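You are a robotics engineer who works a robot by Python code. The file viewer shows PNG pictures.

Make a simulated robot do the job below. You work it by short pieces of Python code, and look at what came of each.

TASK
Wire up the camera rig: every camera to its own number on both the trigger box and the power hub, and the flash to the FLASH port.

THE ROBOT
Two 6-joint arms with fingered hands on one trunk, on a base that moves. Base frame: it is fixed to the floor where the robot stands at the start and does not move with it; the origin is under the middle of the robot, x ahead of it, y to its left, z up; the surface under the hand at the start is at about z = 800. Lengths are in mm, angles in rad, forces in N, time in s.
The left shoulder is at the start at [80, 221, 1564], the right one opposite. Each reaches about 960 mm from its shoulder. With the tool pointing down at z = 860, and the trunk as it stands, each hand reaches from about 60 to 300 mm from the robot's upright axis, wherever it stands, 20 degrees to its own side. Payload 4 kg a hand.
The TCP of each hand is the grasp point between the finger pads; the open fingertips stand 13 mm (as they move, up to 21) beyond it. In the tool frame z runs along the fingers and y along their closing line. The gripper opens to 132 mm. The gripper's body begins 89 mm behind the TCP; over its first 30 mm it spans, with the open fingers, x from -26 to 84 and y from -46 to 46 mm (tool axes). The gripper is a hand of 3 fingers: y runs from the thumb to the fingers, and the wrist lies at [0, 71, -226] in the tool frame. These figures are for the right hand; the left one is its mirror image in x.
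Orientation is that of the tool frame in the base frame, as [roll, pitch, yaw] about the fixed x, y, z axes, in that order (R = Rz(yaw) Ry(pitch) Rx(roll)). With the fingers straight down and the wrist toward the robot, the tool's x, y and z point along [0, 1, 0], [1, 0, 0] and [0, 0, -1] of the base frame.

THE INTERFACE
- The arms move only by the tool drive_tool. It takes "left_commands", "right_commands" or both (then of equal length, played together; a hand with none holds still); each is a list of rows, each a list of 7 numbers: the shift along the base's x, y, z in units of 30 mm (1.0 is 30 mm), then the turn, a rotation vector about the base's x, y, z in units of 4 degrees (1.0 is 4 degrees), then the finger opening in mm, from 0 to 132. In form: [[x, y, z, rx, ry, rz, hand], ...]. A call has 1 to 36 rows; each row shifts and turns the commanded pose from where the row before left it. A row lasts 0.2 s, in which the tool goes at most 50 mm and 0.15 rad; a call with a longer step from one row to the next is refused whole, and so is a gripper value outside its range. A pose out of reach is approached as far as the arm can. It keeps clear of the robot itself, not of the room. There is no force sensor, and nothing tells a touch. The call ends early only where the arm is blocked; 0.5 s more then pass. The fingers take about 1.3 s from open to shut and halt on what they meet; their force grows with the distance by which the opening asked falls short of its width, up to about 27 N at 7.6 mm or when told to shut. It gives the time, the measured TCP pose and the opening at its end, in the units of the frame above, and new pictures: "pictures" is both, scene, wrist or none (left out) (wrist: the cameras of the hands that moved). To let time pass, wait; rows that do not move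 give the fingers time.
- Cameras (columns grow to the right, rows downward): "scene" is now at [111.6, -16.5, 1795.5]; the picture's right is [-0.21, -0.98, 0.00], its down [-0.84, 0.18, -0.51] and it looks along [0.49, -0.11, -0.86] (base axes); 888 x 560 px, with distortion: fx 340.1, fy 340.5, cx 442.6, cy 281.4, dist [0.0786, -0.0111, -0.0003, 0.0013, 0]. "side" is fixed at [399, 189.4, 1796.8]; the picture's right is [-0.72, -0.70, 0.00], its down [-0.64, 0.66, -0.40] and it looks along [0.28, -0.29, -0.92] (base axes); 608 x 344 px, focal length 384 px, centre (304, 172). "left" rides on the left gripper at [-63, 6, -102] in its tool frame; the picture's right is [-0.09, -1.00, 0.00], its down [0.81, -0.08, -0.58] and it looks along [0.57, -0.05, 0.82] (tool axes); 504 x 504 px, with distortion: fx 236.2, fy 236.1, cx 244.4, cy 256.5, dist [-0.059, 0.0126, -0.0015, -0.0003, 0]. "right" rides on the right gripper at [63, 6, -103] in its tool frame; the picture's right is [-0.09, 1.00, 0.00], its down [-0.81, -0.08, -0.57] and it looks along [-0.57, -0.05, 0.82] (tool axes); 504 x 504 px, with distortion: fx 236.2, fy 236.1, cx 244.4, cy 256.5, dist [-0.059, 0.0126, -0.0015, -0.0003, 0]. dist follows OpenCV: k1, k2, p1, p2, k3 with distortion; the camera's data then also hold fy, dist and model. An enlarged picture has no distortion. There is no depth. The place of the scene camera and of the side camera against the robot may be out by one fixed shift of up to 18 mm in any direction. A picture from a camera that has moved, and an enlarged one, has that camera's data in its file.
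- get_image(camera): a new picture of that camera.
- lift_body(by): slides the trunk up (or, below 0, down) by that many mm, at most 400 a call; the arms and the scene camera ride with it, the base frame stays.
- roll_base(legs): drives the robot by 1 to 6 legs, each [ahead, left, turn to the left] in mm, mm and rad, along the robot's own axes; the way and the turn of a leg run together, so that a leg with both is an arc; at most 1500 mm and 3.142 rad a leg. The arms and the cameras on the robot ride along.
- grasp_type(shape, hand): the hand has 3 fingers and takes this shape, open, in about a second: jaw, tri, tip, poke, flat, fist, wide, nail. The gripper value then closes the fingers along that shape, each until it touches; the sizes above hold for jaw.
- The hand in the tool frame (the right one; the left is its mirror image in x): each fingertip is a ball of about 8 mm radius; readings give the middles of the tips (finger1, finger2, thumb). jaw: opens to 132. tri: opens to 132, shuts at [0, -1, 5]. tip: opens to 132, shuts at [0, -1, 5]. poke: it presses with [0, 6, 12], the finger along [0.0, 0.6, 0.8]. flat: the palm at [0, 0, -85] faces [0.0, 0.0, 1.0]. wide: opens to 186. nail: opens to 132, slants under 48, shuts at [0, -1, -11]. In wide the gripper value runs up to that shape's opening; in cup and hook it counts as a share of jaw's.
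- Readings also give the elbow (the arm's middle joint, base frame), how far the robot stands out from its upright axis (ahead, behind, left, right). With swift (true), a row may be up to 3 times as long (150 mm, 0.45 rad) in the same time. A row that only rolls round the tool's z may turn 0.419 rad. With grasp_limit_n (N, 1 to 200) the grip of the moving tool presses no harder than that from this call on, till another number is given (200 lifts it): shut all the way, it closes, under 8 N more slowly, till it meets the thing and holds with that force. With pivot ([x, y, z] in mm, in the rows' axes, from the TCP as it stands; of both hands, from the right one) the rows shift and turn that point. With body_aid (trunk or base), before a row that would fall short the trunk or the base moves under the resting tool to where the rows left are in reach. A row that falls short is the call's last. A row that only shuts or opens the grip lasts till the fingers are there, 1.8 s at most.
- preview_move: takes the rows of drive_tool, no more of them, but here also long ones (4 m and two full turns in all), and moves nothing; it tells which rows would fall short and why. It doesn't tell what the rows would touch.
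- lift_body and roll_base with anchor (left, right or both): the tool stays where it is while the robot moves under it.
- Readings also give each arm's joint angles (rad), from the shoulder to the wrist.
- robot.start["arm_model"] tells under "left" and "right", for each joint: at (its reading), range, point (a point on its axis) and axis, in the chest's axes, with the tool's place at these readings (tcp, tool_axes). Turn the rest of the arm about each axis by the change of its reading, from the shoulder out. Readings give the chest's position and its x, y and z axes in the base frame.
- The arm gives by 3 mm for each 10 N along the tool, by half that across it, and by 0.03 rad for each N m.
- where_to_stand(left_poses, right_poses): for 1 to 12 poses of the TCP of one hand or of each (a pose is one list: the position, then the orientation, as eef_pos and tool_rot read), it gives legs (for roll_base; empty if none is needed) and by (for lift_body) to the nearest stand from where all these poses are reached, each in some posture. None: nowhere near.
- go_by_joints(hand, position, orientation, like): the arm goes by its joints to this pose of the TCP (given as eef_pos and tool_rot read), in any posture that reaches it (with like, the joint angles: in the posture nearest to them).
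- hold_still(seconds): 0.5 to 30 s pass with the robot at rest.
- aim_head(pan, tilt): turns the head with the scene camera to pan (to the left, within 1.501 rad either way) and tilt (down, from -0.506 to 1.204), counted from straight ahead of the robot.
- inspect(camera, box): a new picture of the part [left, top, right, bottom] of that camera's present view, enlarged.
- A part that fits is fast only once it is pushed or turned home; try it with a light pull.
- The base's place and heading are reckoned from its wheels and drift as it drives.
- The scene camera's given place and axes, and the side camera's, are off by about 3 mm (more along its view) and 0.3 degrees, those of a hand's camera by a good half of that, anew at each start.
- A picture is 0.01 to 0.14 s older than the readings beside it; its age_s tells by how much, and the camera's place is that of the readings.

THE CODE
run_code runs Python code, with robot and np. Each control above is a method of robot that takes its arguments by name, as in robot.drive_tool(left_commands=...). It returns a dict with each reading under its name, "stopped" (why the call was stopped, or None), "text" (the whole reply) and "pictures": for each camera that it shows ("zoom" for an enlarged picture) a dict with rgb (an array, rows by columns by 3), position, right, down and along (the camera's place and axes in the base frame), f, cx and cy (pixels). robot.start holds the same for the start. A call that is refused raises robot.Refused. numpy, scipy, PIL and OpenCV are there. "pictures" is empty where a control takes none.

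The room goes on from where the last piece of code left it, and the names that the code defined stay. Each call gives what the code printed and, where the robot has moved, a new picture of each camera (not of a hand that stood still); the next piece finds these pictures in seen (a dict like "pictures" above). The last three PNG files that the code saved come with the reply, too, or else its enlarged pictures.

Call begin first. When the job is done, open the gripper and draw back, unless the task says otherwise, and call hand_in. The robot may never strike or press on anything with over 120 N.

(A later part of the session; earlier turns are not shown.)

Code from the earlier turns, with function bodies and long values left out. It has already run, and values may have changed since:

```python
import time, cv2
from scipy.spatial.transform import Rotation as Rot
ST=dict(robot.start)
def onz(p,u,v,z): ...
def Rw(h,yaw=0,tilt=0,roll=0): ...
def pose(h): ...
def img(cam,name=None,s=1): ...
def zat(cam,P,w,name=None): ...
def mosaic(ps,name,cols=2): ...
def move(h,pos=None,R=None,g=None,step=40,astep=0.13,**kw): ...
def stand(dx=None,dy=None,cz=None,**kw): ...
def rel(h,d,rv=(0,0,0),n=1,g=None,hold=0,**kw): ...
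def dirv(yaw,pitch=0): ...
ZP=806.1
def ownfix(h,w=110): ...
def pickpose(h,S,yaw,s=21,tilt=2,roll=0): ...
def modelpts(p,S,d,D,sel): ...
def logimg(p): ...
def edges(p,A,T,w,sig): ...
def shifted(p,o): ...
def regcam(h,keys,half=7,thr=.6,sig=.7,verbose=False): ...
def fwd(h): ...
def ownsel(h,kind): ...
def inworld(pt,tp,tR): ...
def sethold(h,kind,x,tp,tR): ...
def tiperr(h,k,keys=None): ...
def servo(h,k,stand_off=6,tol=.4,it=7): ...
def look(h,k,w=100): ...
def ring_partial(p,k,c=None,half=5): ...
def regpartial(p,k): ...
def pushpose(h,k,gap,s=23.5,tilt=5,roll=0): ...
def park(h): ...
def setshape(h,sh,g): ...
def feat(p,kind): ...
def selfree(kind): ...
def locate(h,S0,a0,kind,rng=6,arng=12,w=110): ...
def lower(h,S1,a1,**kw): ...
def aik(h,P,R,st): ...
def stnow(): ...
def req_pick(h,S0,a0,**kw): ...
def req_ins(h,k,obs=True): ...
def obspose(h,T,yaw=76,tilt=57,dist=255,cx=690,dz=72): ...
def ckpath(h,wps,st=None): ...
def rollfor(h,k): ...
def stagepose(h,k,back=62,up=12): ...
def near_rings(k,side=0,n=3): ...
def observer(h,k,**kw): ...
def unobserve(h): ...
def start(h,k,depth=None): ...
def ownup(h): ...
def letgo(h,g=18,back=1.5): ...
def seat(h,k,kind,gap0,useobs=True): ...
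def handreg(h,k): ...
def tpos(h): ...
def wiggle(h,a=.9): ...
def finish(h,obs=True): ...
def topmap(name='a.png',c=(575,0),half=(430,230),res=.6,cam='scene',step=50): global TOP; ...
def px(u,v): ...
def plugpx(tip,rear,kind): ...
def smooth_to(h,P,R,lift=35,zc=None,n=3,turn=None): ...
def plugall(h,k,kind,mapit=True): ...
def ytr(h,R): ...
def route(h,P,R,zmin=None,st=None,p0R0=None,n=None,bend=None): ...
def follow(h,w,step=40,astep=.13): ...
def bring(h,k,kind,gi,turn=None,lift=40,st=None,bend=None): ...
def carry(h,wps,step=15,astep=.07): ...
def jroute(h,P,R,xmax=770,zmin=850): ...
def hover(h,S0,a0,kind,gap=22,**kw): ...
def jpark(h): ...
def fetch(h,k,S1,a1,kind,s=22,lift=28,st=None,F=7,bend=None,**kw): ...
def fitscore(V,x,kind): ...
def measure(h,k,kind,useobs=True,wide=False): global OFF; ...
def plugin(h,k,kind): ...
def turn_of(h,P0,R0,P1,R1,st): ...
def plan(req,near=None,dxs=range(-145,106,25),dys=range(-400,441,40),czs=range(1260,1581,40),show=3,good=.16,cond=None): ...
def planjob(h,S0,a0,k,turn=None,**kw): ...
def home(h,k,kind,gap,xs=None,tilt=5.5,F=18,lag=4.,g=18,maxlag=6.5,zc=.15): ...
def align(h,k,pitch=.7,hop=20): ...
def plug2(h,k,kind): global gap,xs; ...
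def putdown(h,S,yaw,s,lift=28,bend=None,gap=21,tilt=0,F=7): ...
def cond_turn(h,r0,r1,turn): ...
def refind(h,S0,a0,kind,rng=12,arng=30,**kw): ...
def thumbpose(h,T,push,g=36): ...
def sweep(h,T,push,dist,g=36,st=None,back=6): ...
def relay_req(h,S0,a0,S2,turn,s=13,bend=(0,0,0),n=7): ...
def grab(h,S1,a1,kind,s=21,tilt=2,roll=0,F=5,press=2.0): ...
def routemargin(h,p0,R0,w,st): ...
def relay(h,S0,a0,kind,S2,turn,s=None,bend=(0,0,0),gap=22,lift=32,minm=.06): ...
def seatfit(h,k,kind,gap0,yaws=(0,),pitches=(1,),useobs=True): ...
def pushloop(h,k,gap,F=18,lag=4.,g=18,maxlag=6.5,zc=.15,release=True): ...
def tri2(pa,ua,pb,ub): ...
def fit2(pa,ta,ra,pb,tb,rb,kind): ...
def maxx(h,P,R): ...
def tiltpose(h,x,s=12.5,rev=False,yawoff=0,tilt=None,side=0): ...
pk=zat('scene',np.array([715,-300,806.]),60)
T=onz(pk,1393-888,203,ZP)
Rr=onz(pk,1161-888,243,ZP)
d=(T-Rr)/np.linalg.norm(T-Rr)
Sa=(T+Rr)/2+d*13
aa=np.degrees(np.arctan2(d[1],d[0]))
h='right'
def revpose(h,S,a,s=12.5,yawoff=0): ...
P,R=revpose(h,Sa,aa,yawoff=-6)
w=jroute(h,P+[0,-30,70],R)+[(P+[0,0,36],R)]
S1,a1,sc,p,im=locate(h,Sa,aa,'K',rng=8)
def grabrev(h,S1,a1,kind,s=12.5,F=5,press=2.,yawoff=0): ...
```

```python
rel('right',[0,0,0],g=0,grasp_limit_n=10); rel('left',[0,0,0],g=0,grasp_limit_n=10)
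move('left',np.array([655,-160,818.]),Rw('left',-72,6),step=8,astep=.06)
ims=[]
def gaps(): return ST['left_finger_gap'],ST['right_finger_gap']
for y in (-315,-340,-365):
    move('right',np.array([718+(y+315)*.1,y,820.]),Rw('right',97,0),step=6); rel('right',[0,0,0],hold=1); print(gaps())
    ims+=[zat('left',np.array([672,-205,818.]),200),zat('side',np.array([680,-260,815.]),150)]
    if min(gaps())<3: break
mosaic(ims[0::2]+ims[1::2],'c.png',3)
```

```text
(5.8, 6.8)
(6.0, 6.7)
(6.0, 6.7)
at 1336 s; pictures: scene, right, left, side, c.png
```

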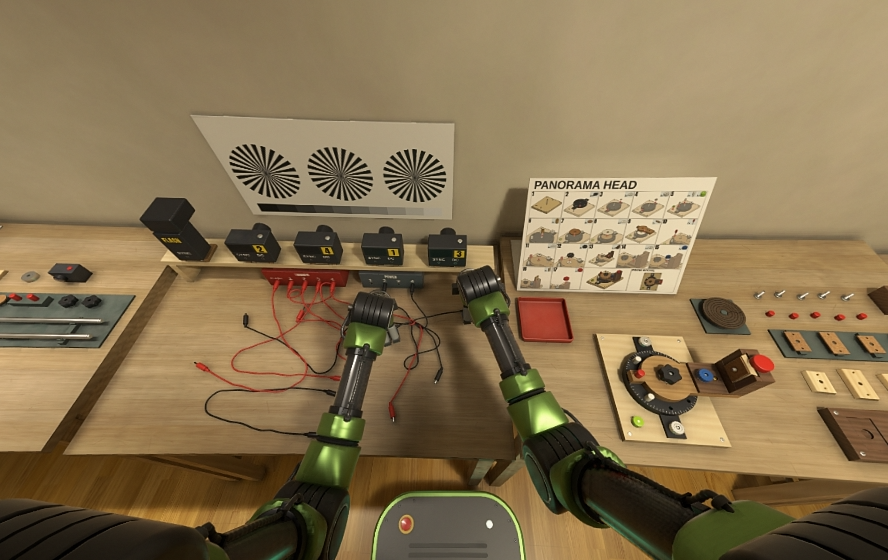

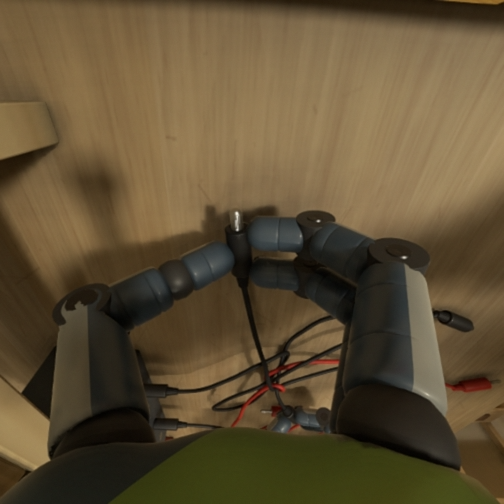

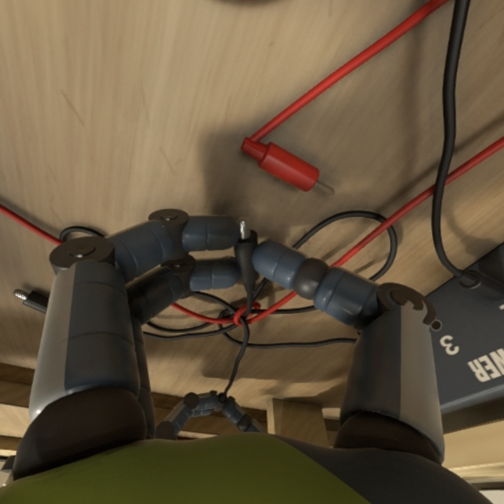

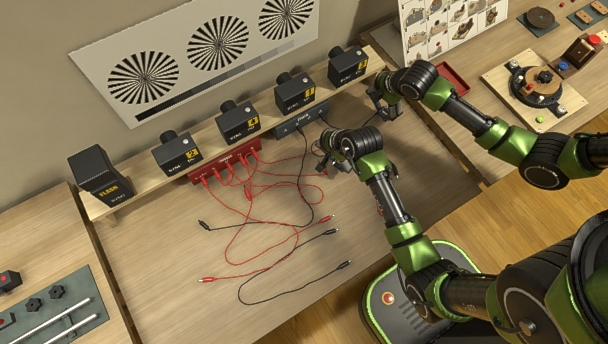

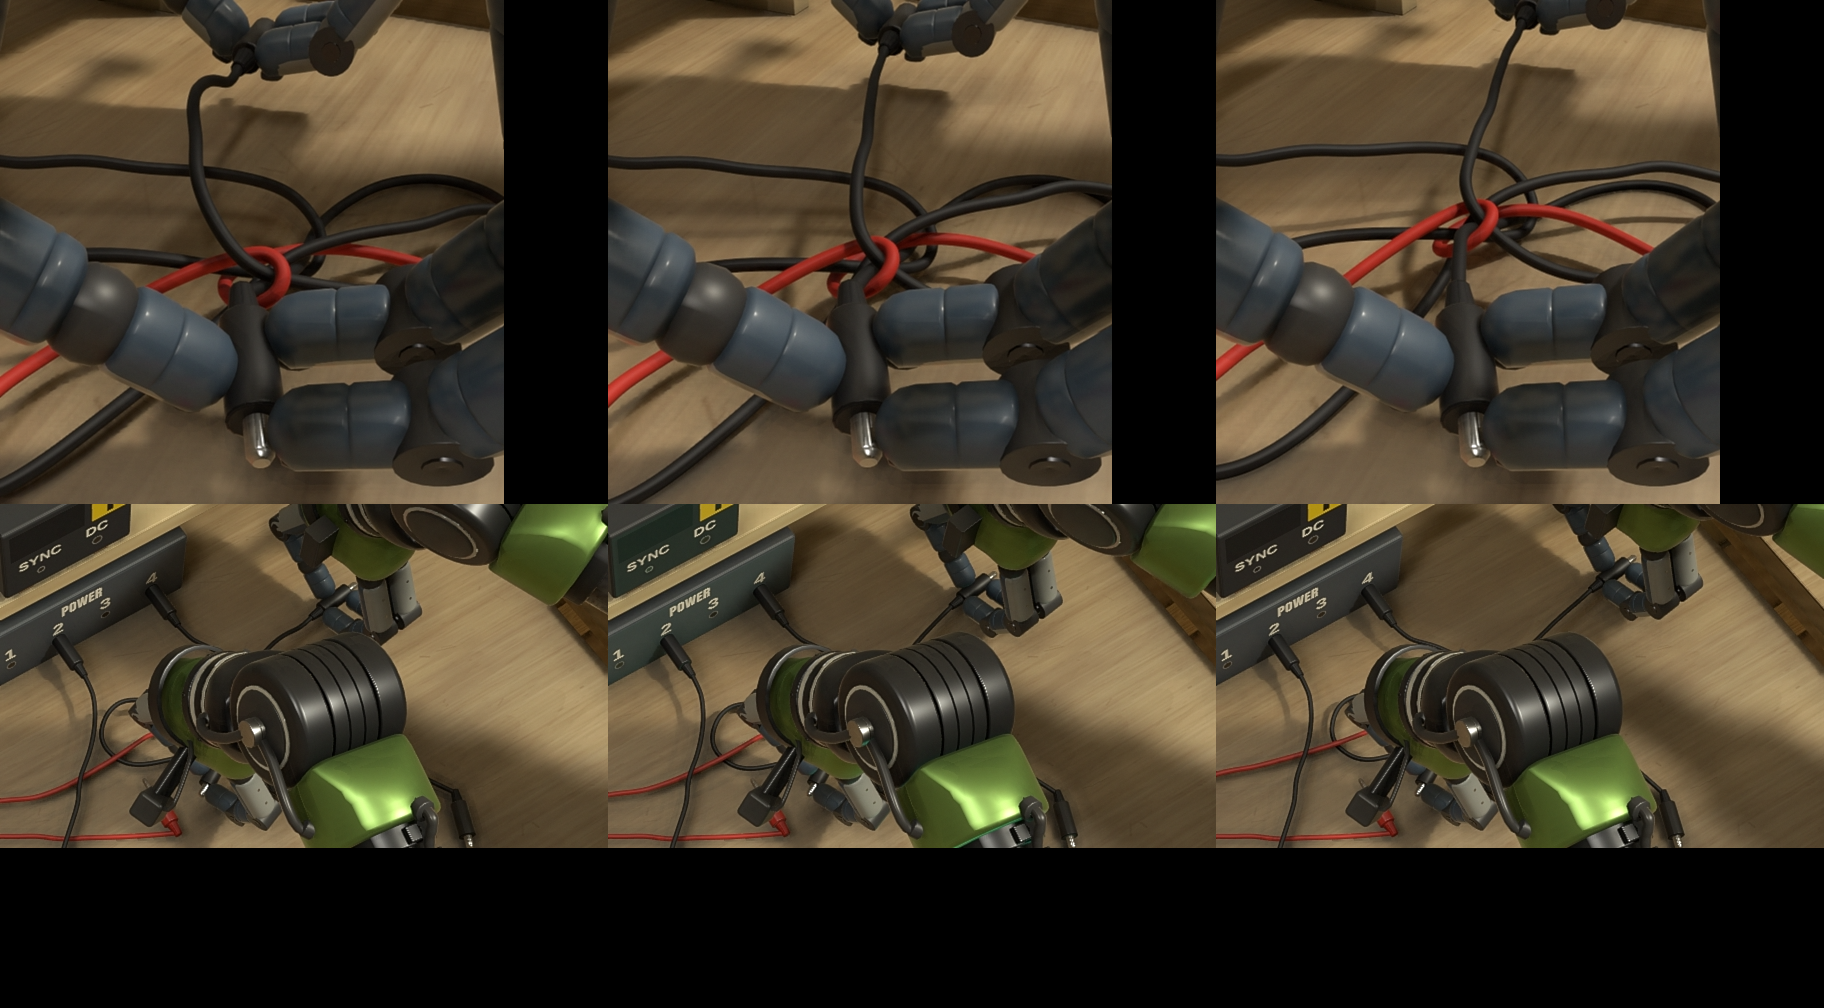

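```python
ims=[]
for P_ in ([652,-130,826],[648,-100,832],[645,-70,836]):
    move('left',np.array(P_,float),Rw('left',-75,3),step=6); rel('left',[0,0,0],hold=1); print(gaps())
    ims+=[zat('left',np.array([675,-200,818.]),170),zat('side',np.array([670,-240,815.]),150)]
    if min(gaps())<3: break
mosaic(ims[0::2]+ims[1::2],'a.png',3)
```

```text
(6.0, 6.6)
(6.0, 6.5)
(6.0, 6.5)
at 1342 s; pictures: scene, left, side, a.png
```

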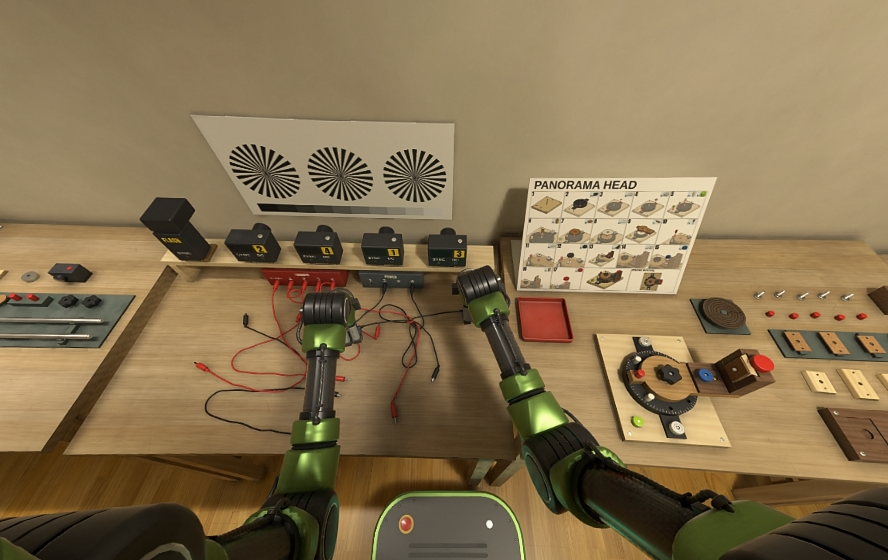

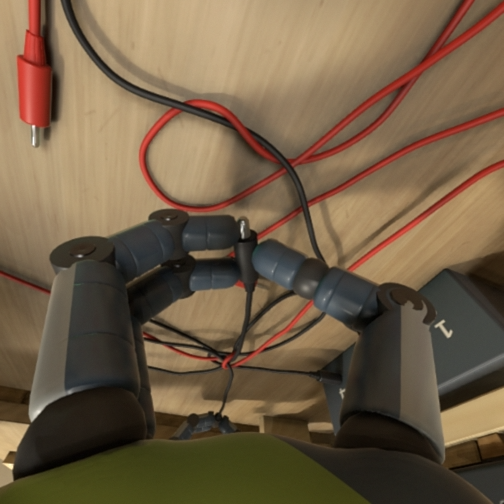

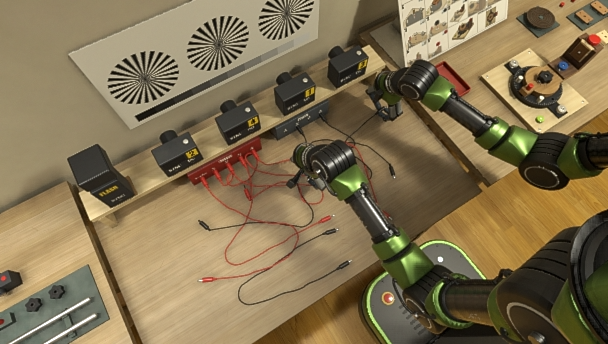

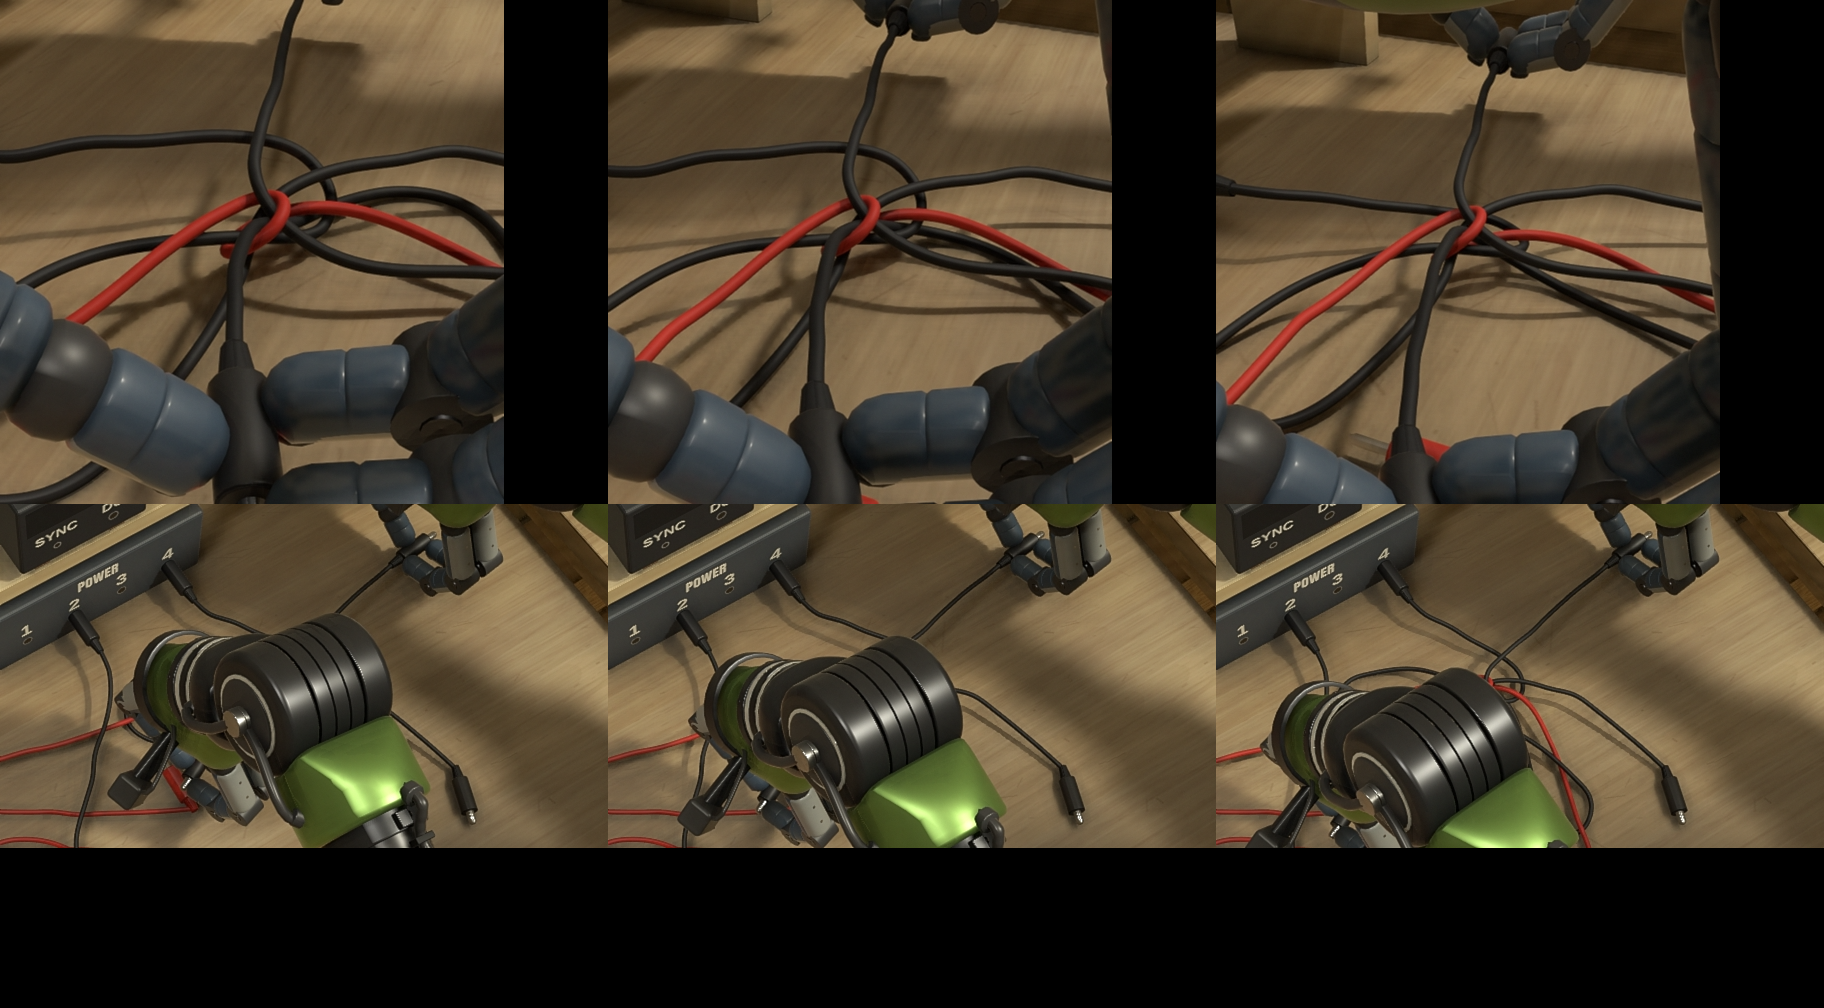

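```python
ims=[]
for P_ in ([708,-395,824],[703,-420,826],[698,-445,828]):
    move('right',np.array(P_,float),Rw('right',95,0),step=5); rel('right',[0,0,0],hold=1); print(gaps())
    ims+=[zat('left',np.array([675,-225,818.]),120),zat('scene',np.array([650,-250,815.]),150)]
    if min(gaps())<3: break
mosaic(ims[0::2]+[cv2.resize(i['rgb'],(600,378)) for i in ims[1::2]],'b.png',3)
```

```text
(5.9, 6.5)
(5.9, 6.5)
(5.9, 6.5)
at 1349 s; pictures: scene, right, side, b.png
```

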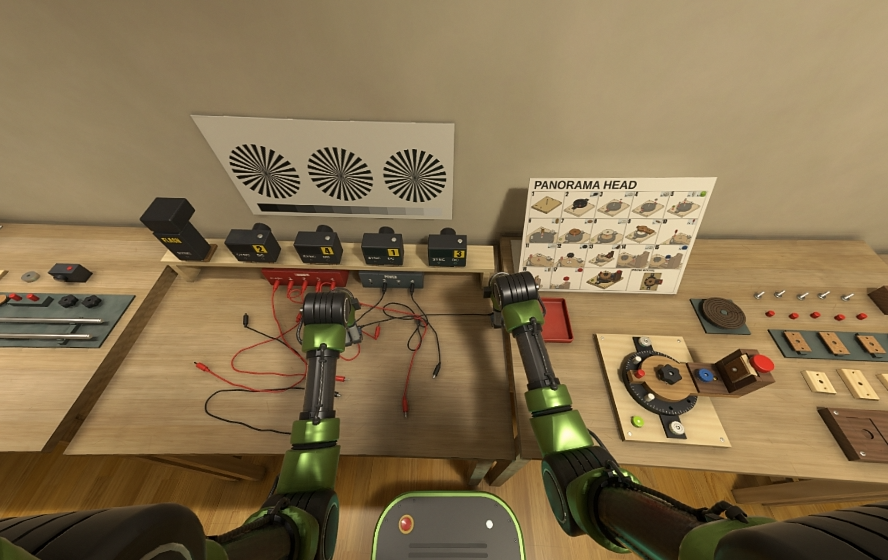

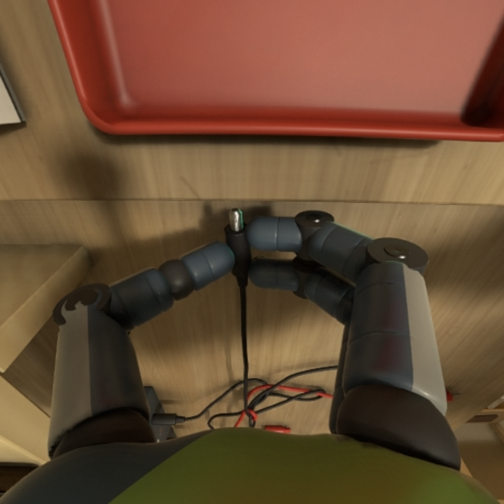

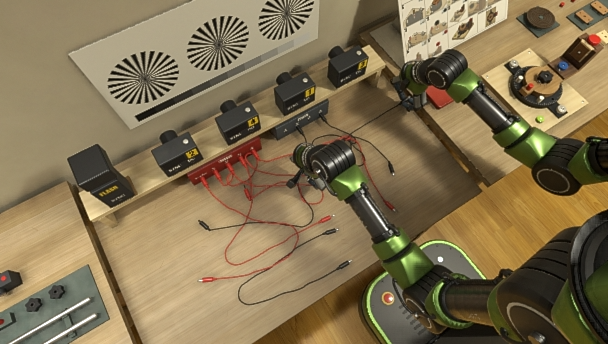

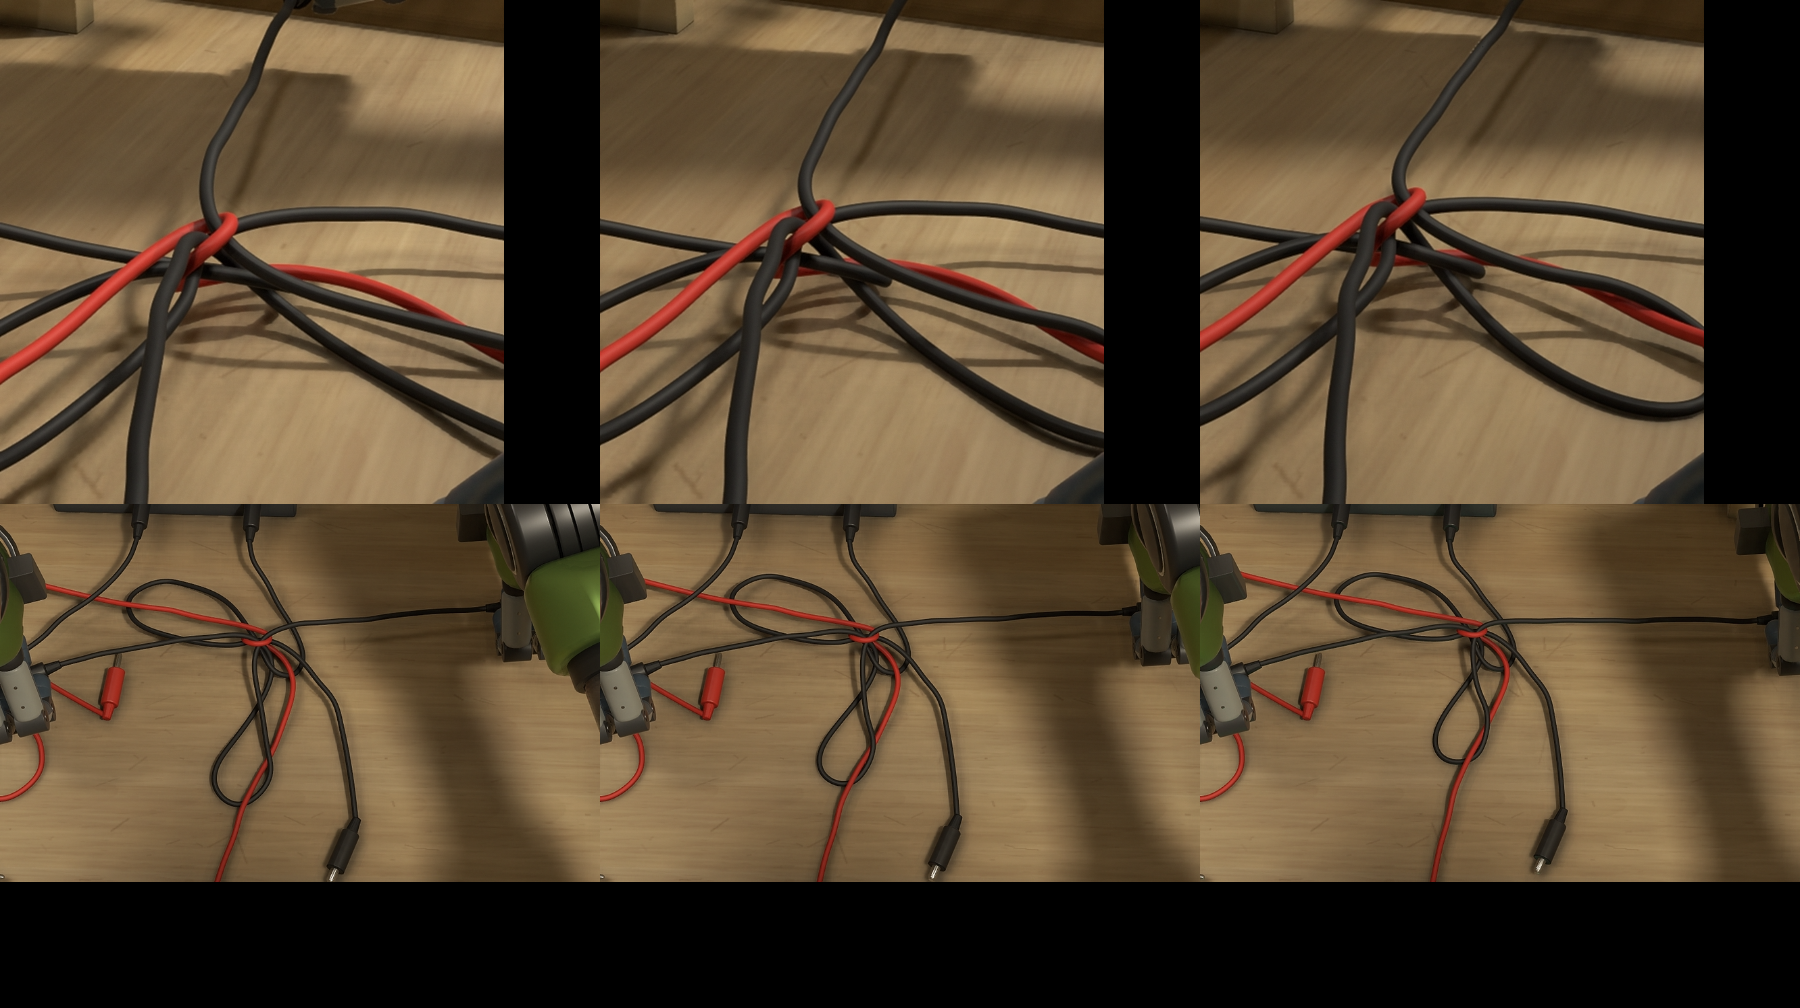

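```python
ims=[]
for P_ in ([690,-466,846],[684,-487,848]):
    move('right',np.array(P_,float),Rw('right',92,0),step=5); rel('right',[0,0,0],hold=1); print(gaps())
    ims+=[zat('left',np.array([675,-225,822.]),120),zat('scene',np.array([650,-250,815.]),110)]
    if min(gaps())<3: break
mosaic(ims[0::2]+ims[1::2],'a.png',2)
```

```text
(5.9, 0.0)
at 1354 s; pictures: scene, right, side, a.png
```

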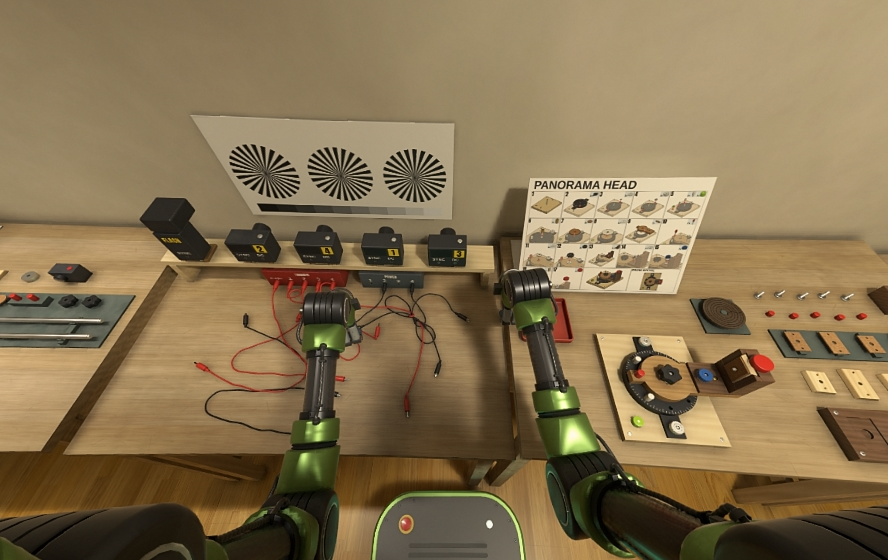

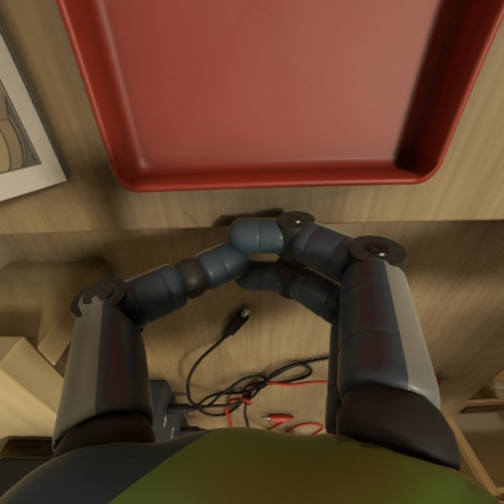

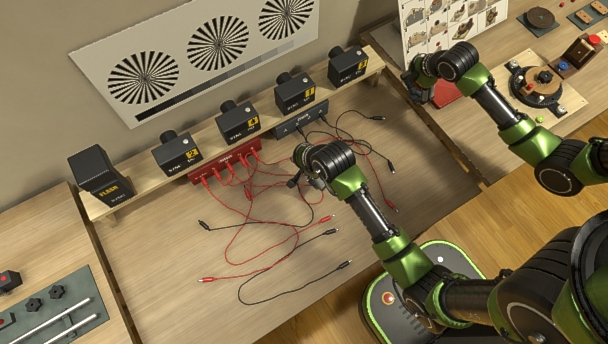

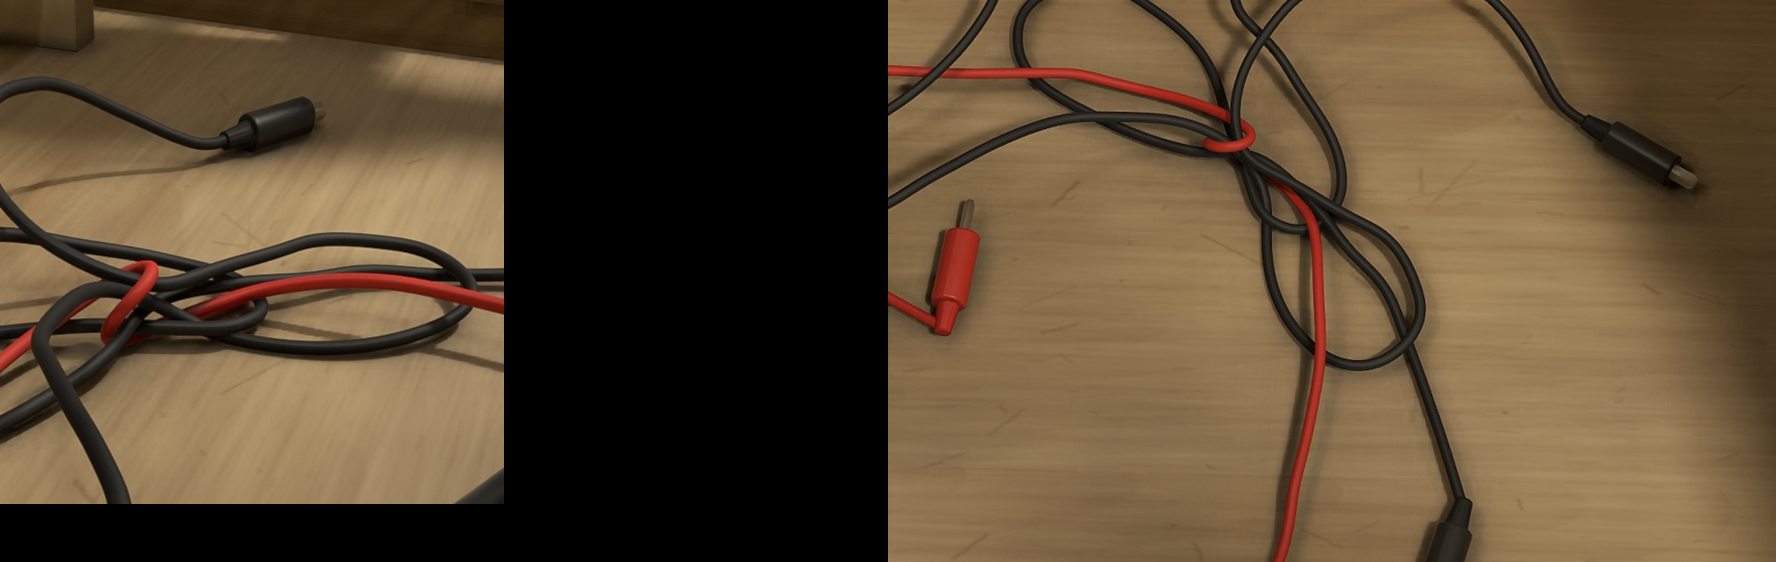

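```python
rel('right',[-20,0,60],n=3,g=21); jpark('right'); h='left'
rel(h,[0,0,0],g=0,grasp_limit_n=8)
ok=carry(h,[(np.array([600,-120,836.]),Rw(h,-78,2))],step=8)
cur=pose(h); rq=[(h,cur[0],cur[1]),(h,np.array([552,-200,830.]),Rw(h,-100,0)),(h,np.array([578,-155,800.]),Rw(h,-122,0)),(h,np.array([578,-155,850.]),Rw(h,-122,0))]
st,m=plan(rq,cond=cond_turn(h,rq[0],rq[2],-44),good=.12)
planjob('right',np.array([582.,-146]),75,'p1'); planjob('right',np.array([582.,-146]),95,'p1')
```

```text
carried to [ 600.5  -118.86  837.1 ] 6.3
plan [(0.12, [105, -40, 1540]), (0.14, [80, 0, 1500]), (0.13, [55, 40, 1420])]
plan [(0.12, [80, 40, 1340]), (0.11, [105, 0, 1380]), (0.1, [80, 0, 1340])]
plan [(0.03, [105, -80, 1340]), (0.01, [105, -40, 1340]), (0.01, [105, -40, 1380])]
at 1366 s; pictures: scene, right, left, side
```

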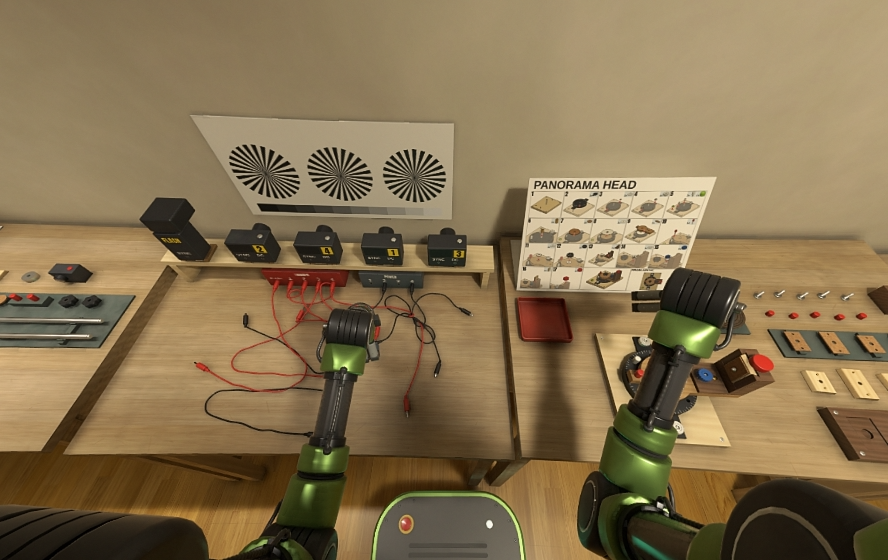

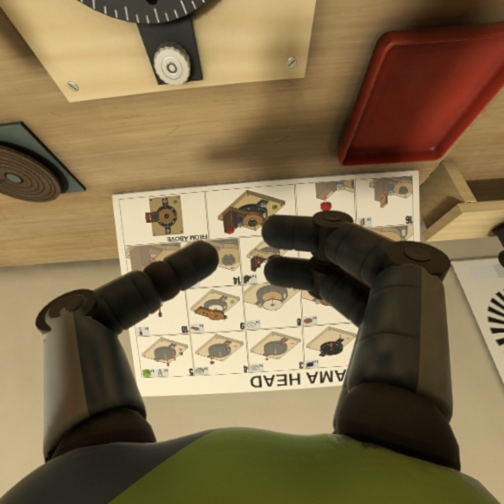

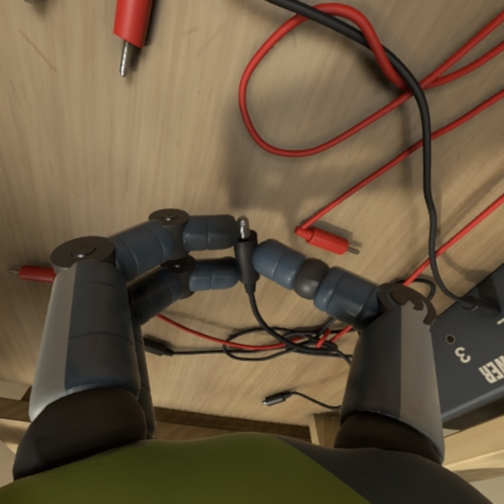

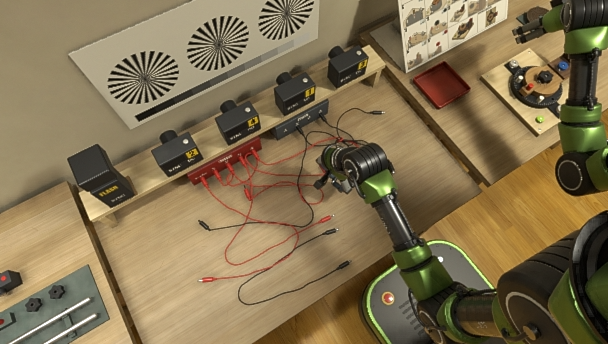

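```python
for st in [(80,60,1400),(80,80,1400),(105,80,1400),(105,100,1420),(80,80,1440)]: print(st,[round(aik(a,b,c,st)[0],2) for a,b,c in rq])
stand(90,80,1410,anchor='left'); print(pose(h)[0],ST[h+'_finger_gap'])
W=[(np.array([560,-170,832.]),Rw(h,-92,0)),(np.array([552,-200,826.]),Rw(h,-110,0)),(np.array([570,-170,815.]),Rw(h,-124,0)),(np.array([582,-152,799.8]),Rw(h,-126,0))]
print([round(aik(h,a,b,stnow())[0],2) for a,b in W], ckpath(h,W))
```

```text
(80, 60, 1400) [np.float64(0.22), np.float64(0.08), np.float64(0.21), np.float64(0.18)]
(80, 80, 1400) [np.float64(0.19), np.float64(0.07), np.float64(0.19), np.float64(0.19)]
(105, 80, 1400) [np.float64(0.16), np.float64(0.03), np.float64(0.15), np.float64(0.15)]
(105, 100, 1420) [np.float64(0.14), np.float64(0.01), np.float64(0.13), np.float64(0.13)]
(80, 80, 1440) [np.float64(0.19), np.float64(0.07), np.float64(0.19), np.float64(0.19)]
base [83.28 81.84  0.02] chest [  89.85   75.56 1404.1 ]
[ 598.39 -125.3   835.8 ] 5.8
[np.float64(0.09), np.float64(0.07), np.float64(0.16), np.float64(0.16)] (0.07, array([-0.85,  0.49,  0.  ,  1.  , -0.2 , -0.82, -2.84]))
at 1379 s; pictures: scene, right, left, side
```

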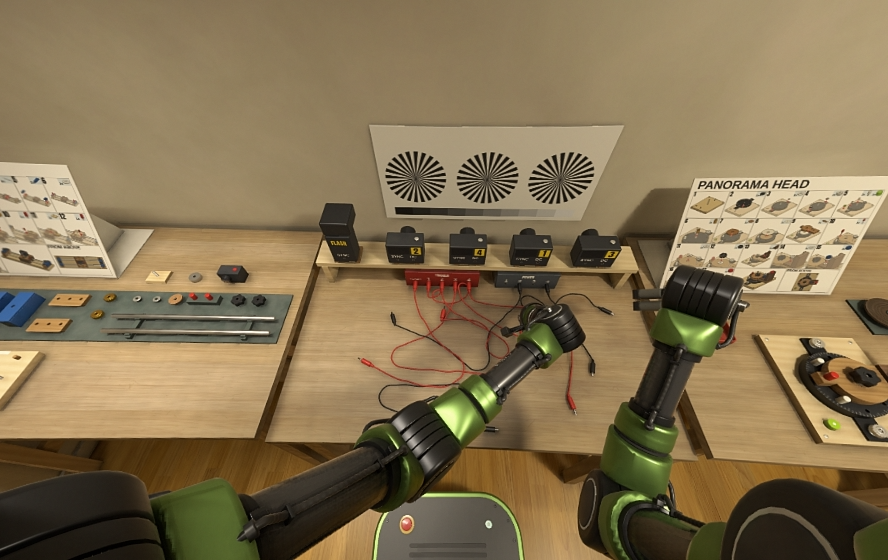

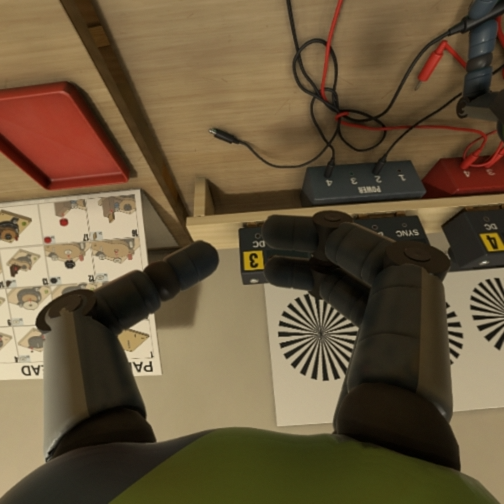

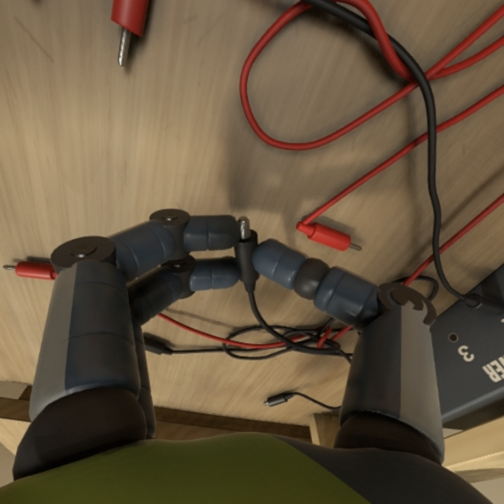

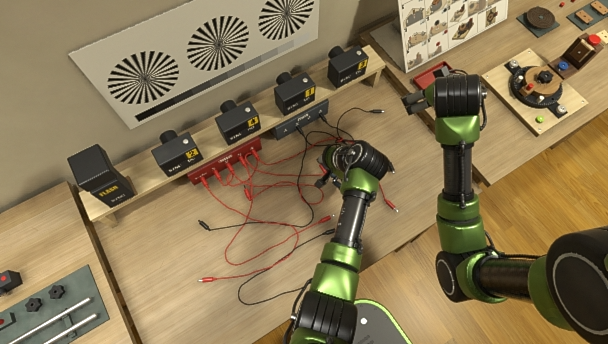

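```python
W[1]=(np.array([562,-195,826.]),Rw(h,-110,0))
ok=carry(h,W,step=8,astep=.06)
if ok:
    rel(h,[0,0,0],g=21,hold=2); rel(h,[0,0,14],n=2,hold=3); i0=img(h); rel(h,[0,0,50],n=4); jpark(h); topmap('c.png',c=(590,0),half=(440,240),res=.48)
```

```text
carried to [ 583.19 -152.91  799.9 ] 6.1
at 1397 s; pictures: scene, left, side, c.png
```

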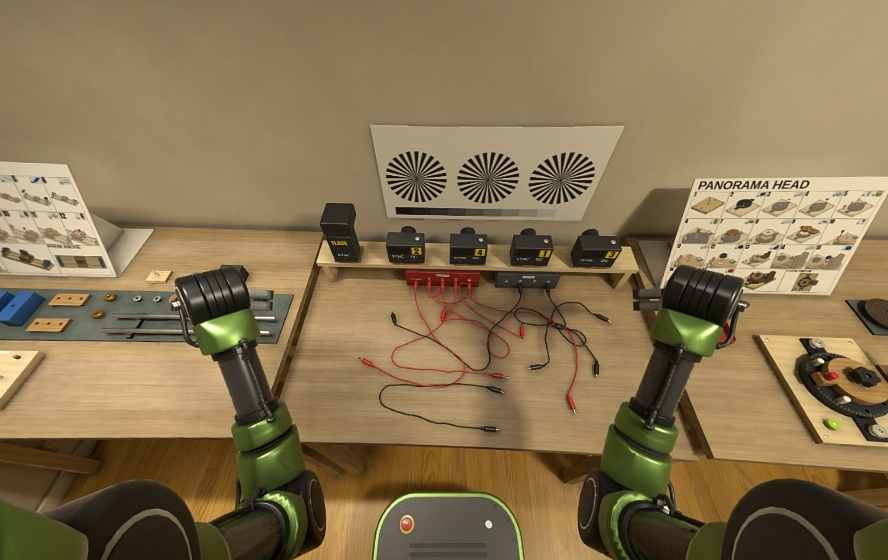

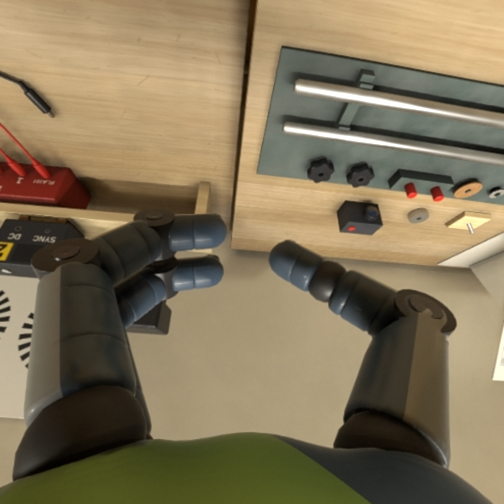

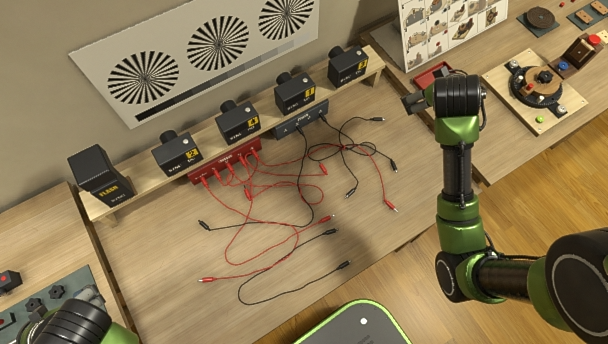

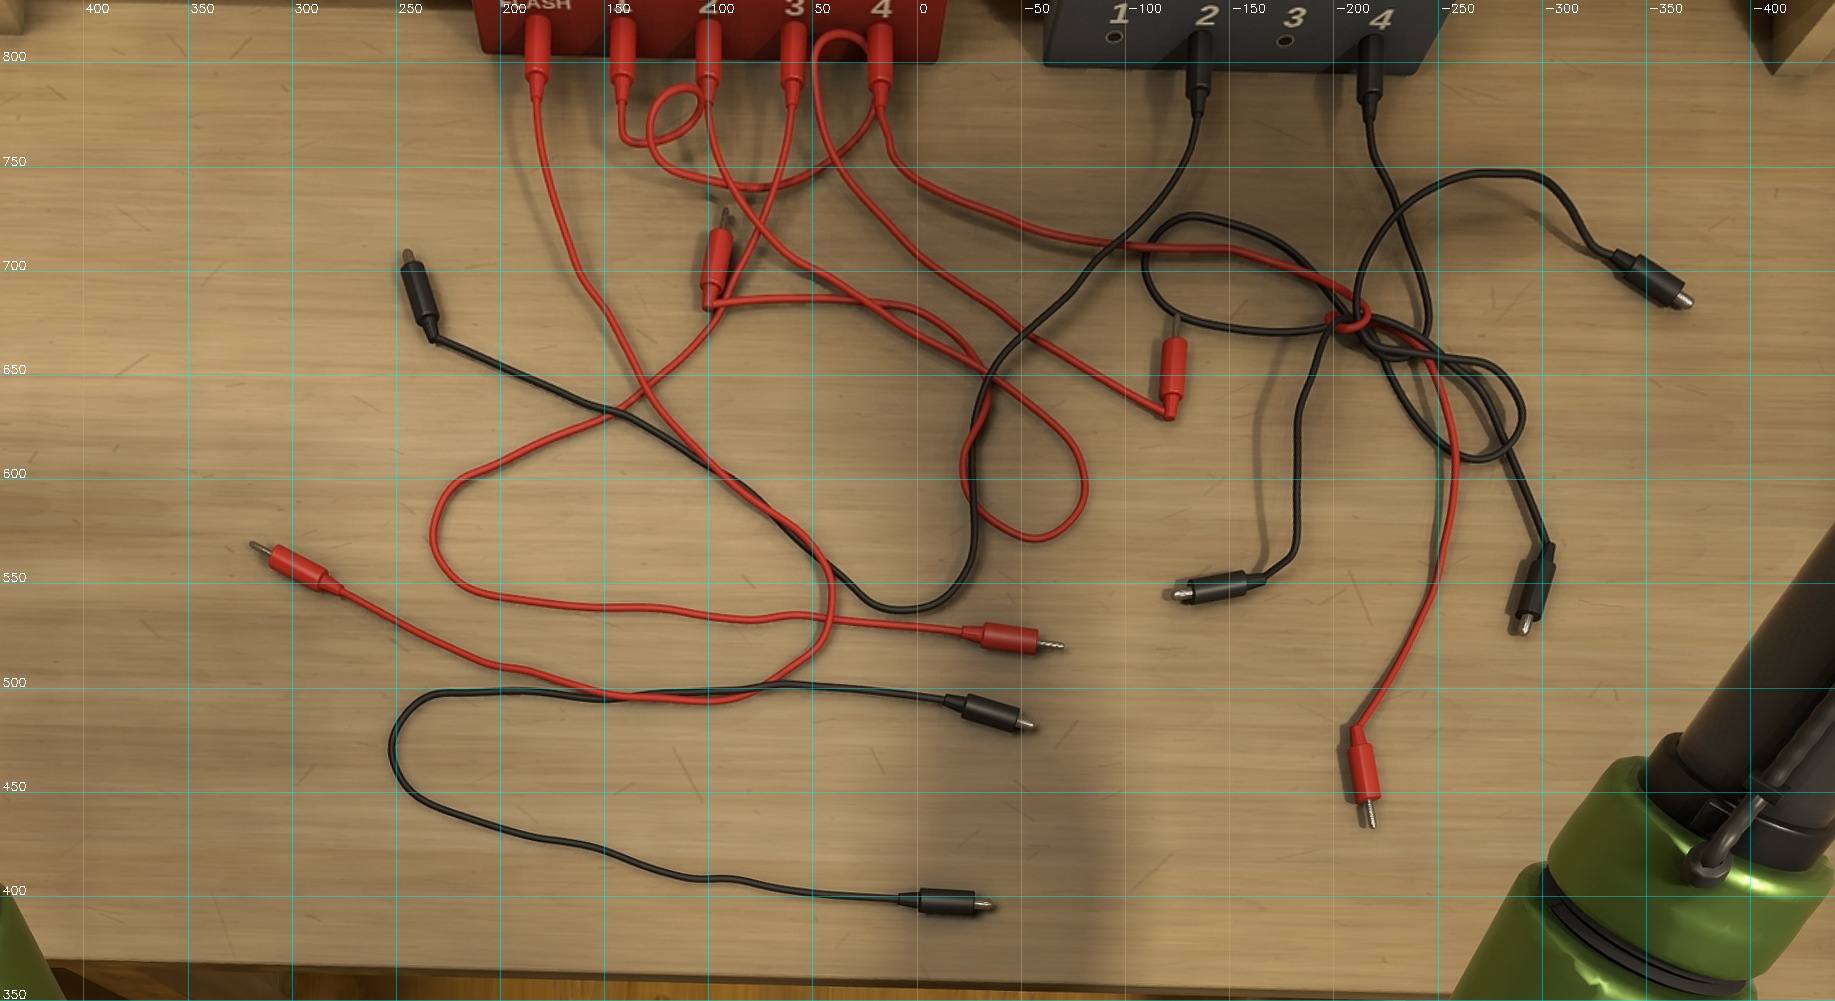

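```python
S0,a0=plugpx((1172,595),(1266,578),'K'); print(S0,a0)
h='right'; st,m=planjob(h,S0,a0,'p3')
rp=req_pick(h,S0,a0); ri=req_ins(h,'p3')
s1,m1=plan(rp+ri[2:3],cond=cond_turn(h,rp[0],ri[2],-a0),good=.2); s2,m2=plan(ri,near=s1,good=.18)
```

```text
[ 549.73 -136.01] 100.25119875081727
plan [(0.08, [105, -80, 1380]), (0.05, [105, -80, 1340]), (0.04, [80, -80, 1340])]
plan [(0.2, [105, -160, 1420]), (0.18, [80, -120, 1420]), (0.18, [80, -160, 1380])]
plan [(0.19, [105, 0, 1380]), (0.23, [105, 40, 1380]), (0.18, [80, 40, 1340])]
at 1397 s; pictures: none, as the robot has not moved
```

```python
stand(100,-150,1400); S1,a1,im=hover(h,S0,a0,'K',s=21); mosaic([im,img(h)],'a.png')
```

```text
base [ 103.18 -156.87    0.02] chest [ 105.66 -153.84 1405.5 ]
path 0.2 [-0.59 -0.05  0.    1.72 -0.27 -1.03 -2.66]
found [ 549.42 -132.49  806.1 ] 100.2 0.8
at 1405 s; pictures: scene, right, left, side, a.png
```

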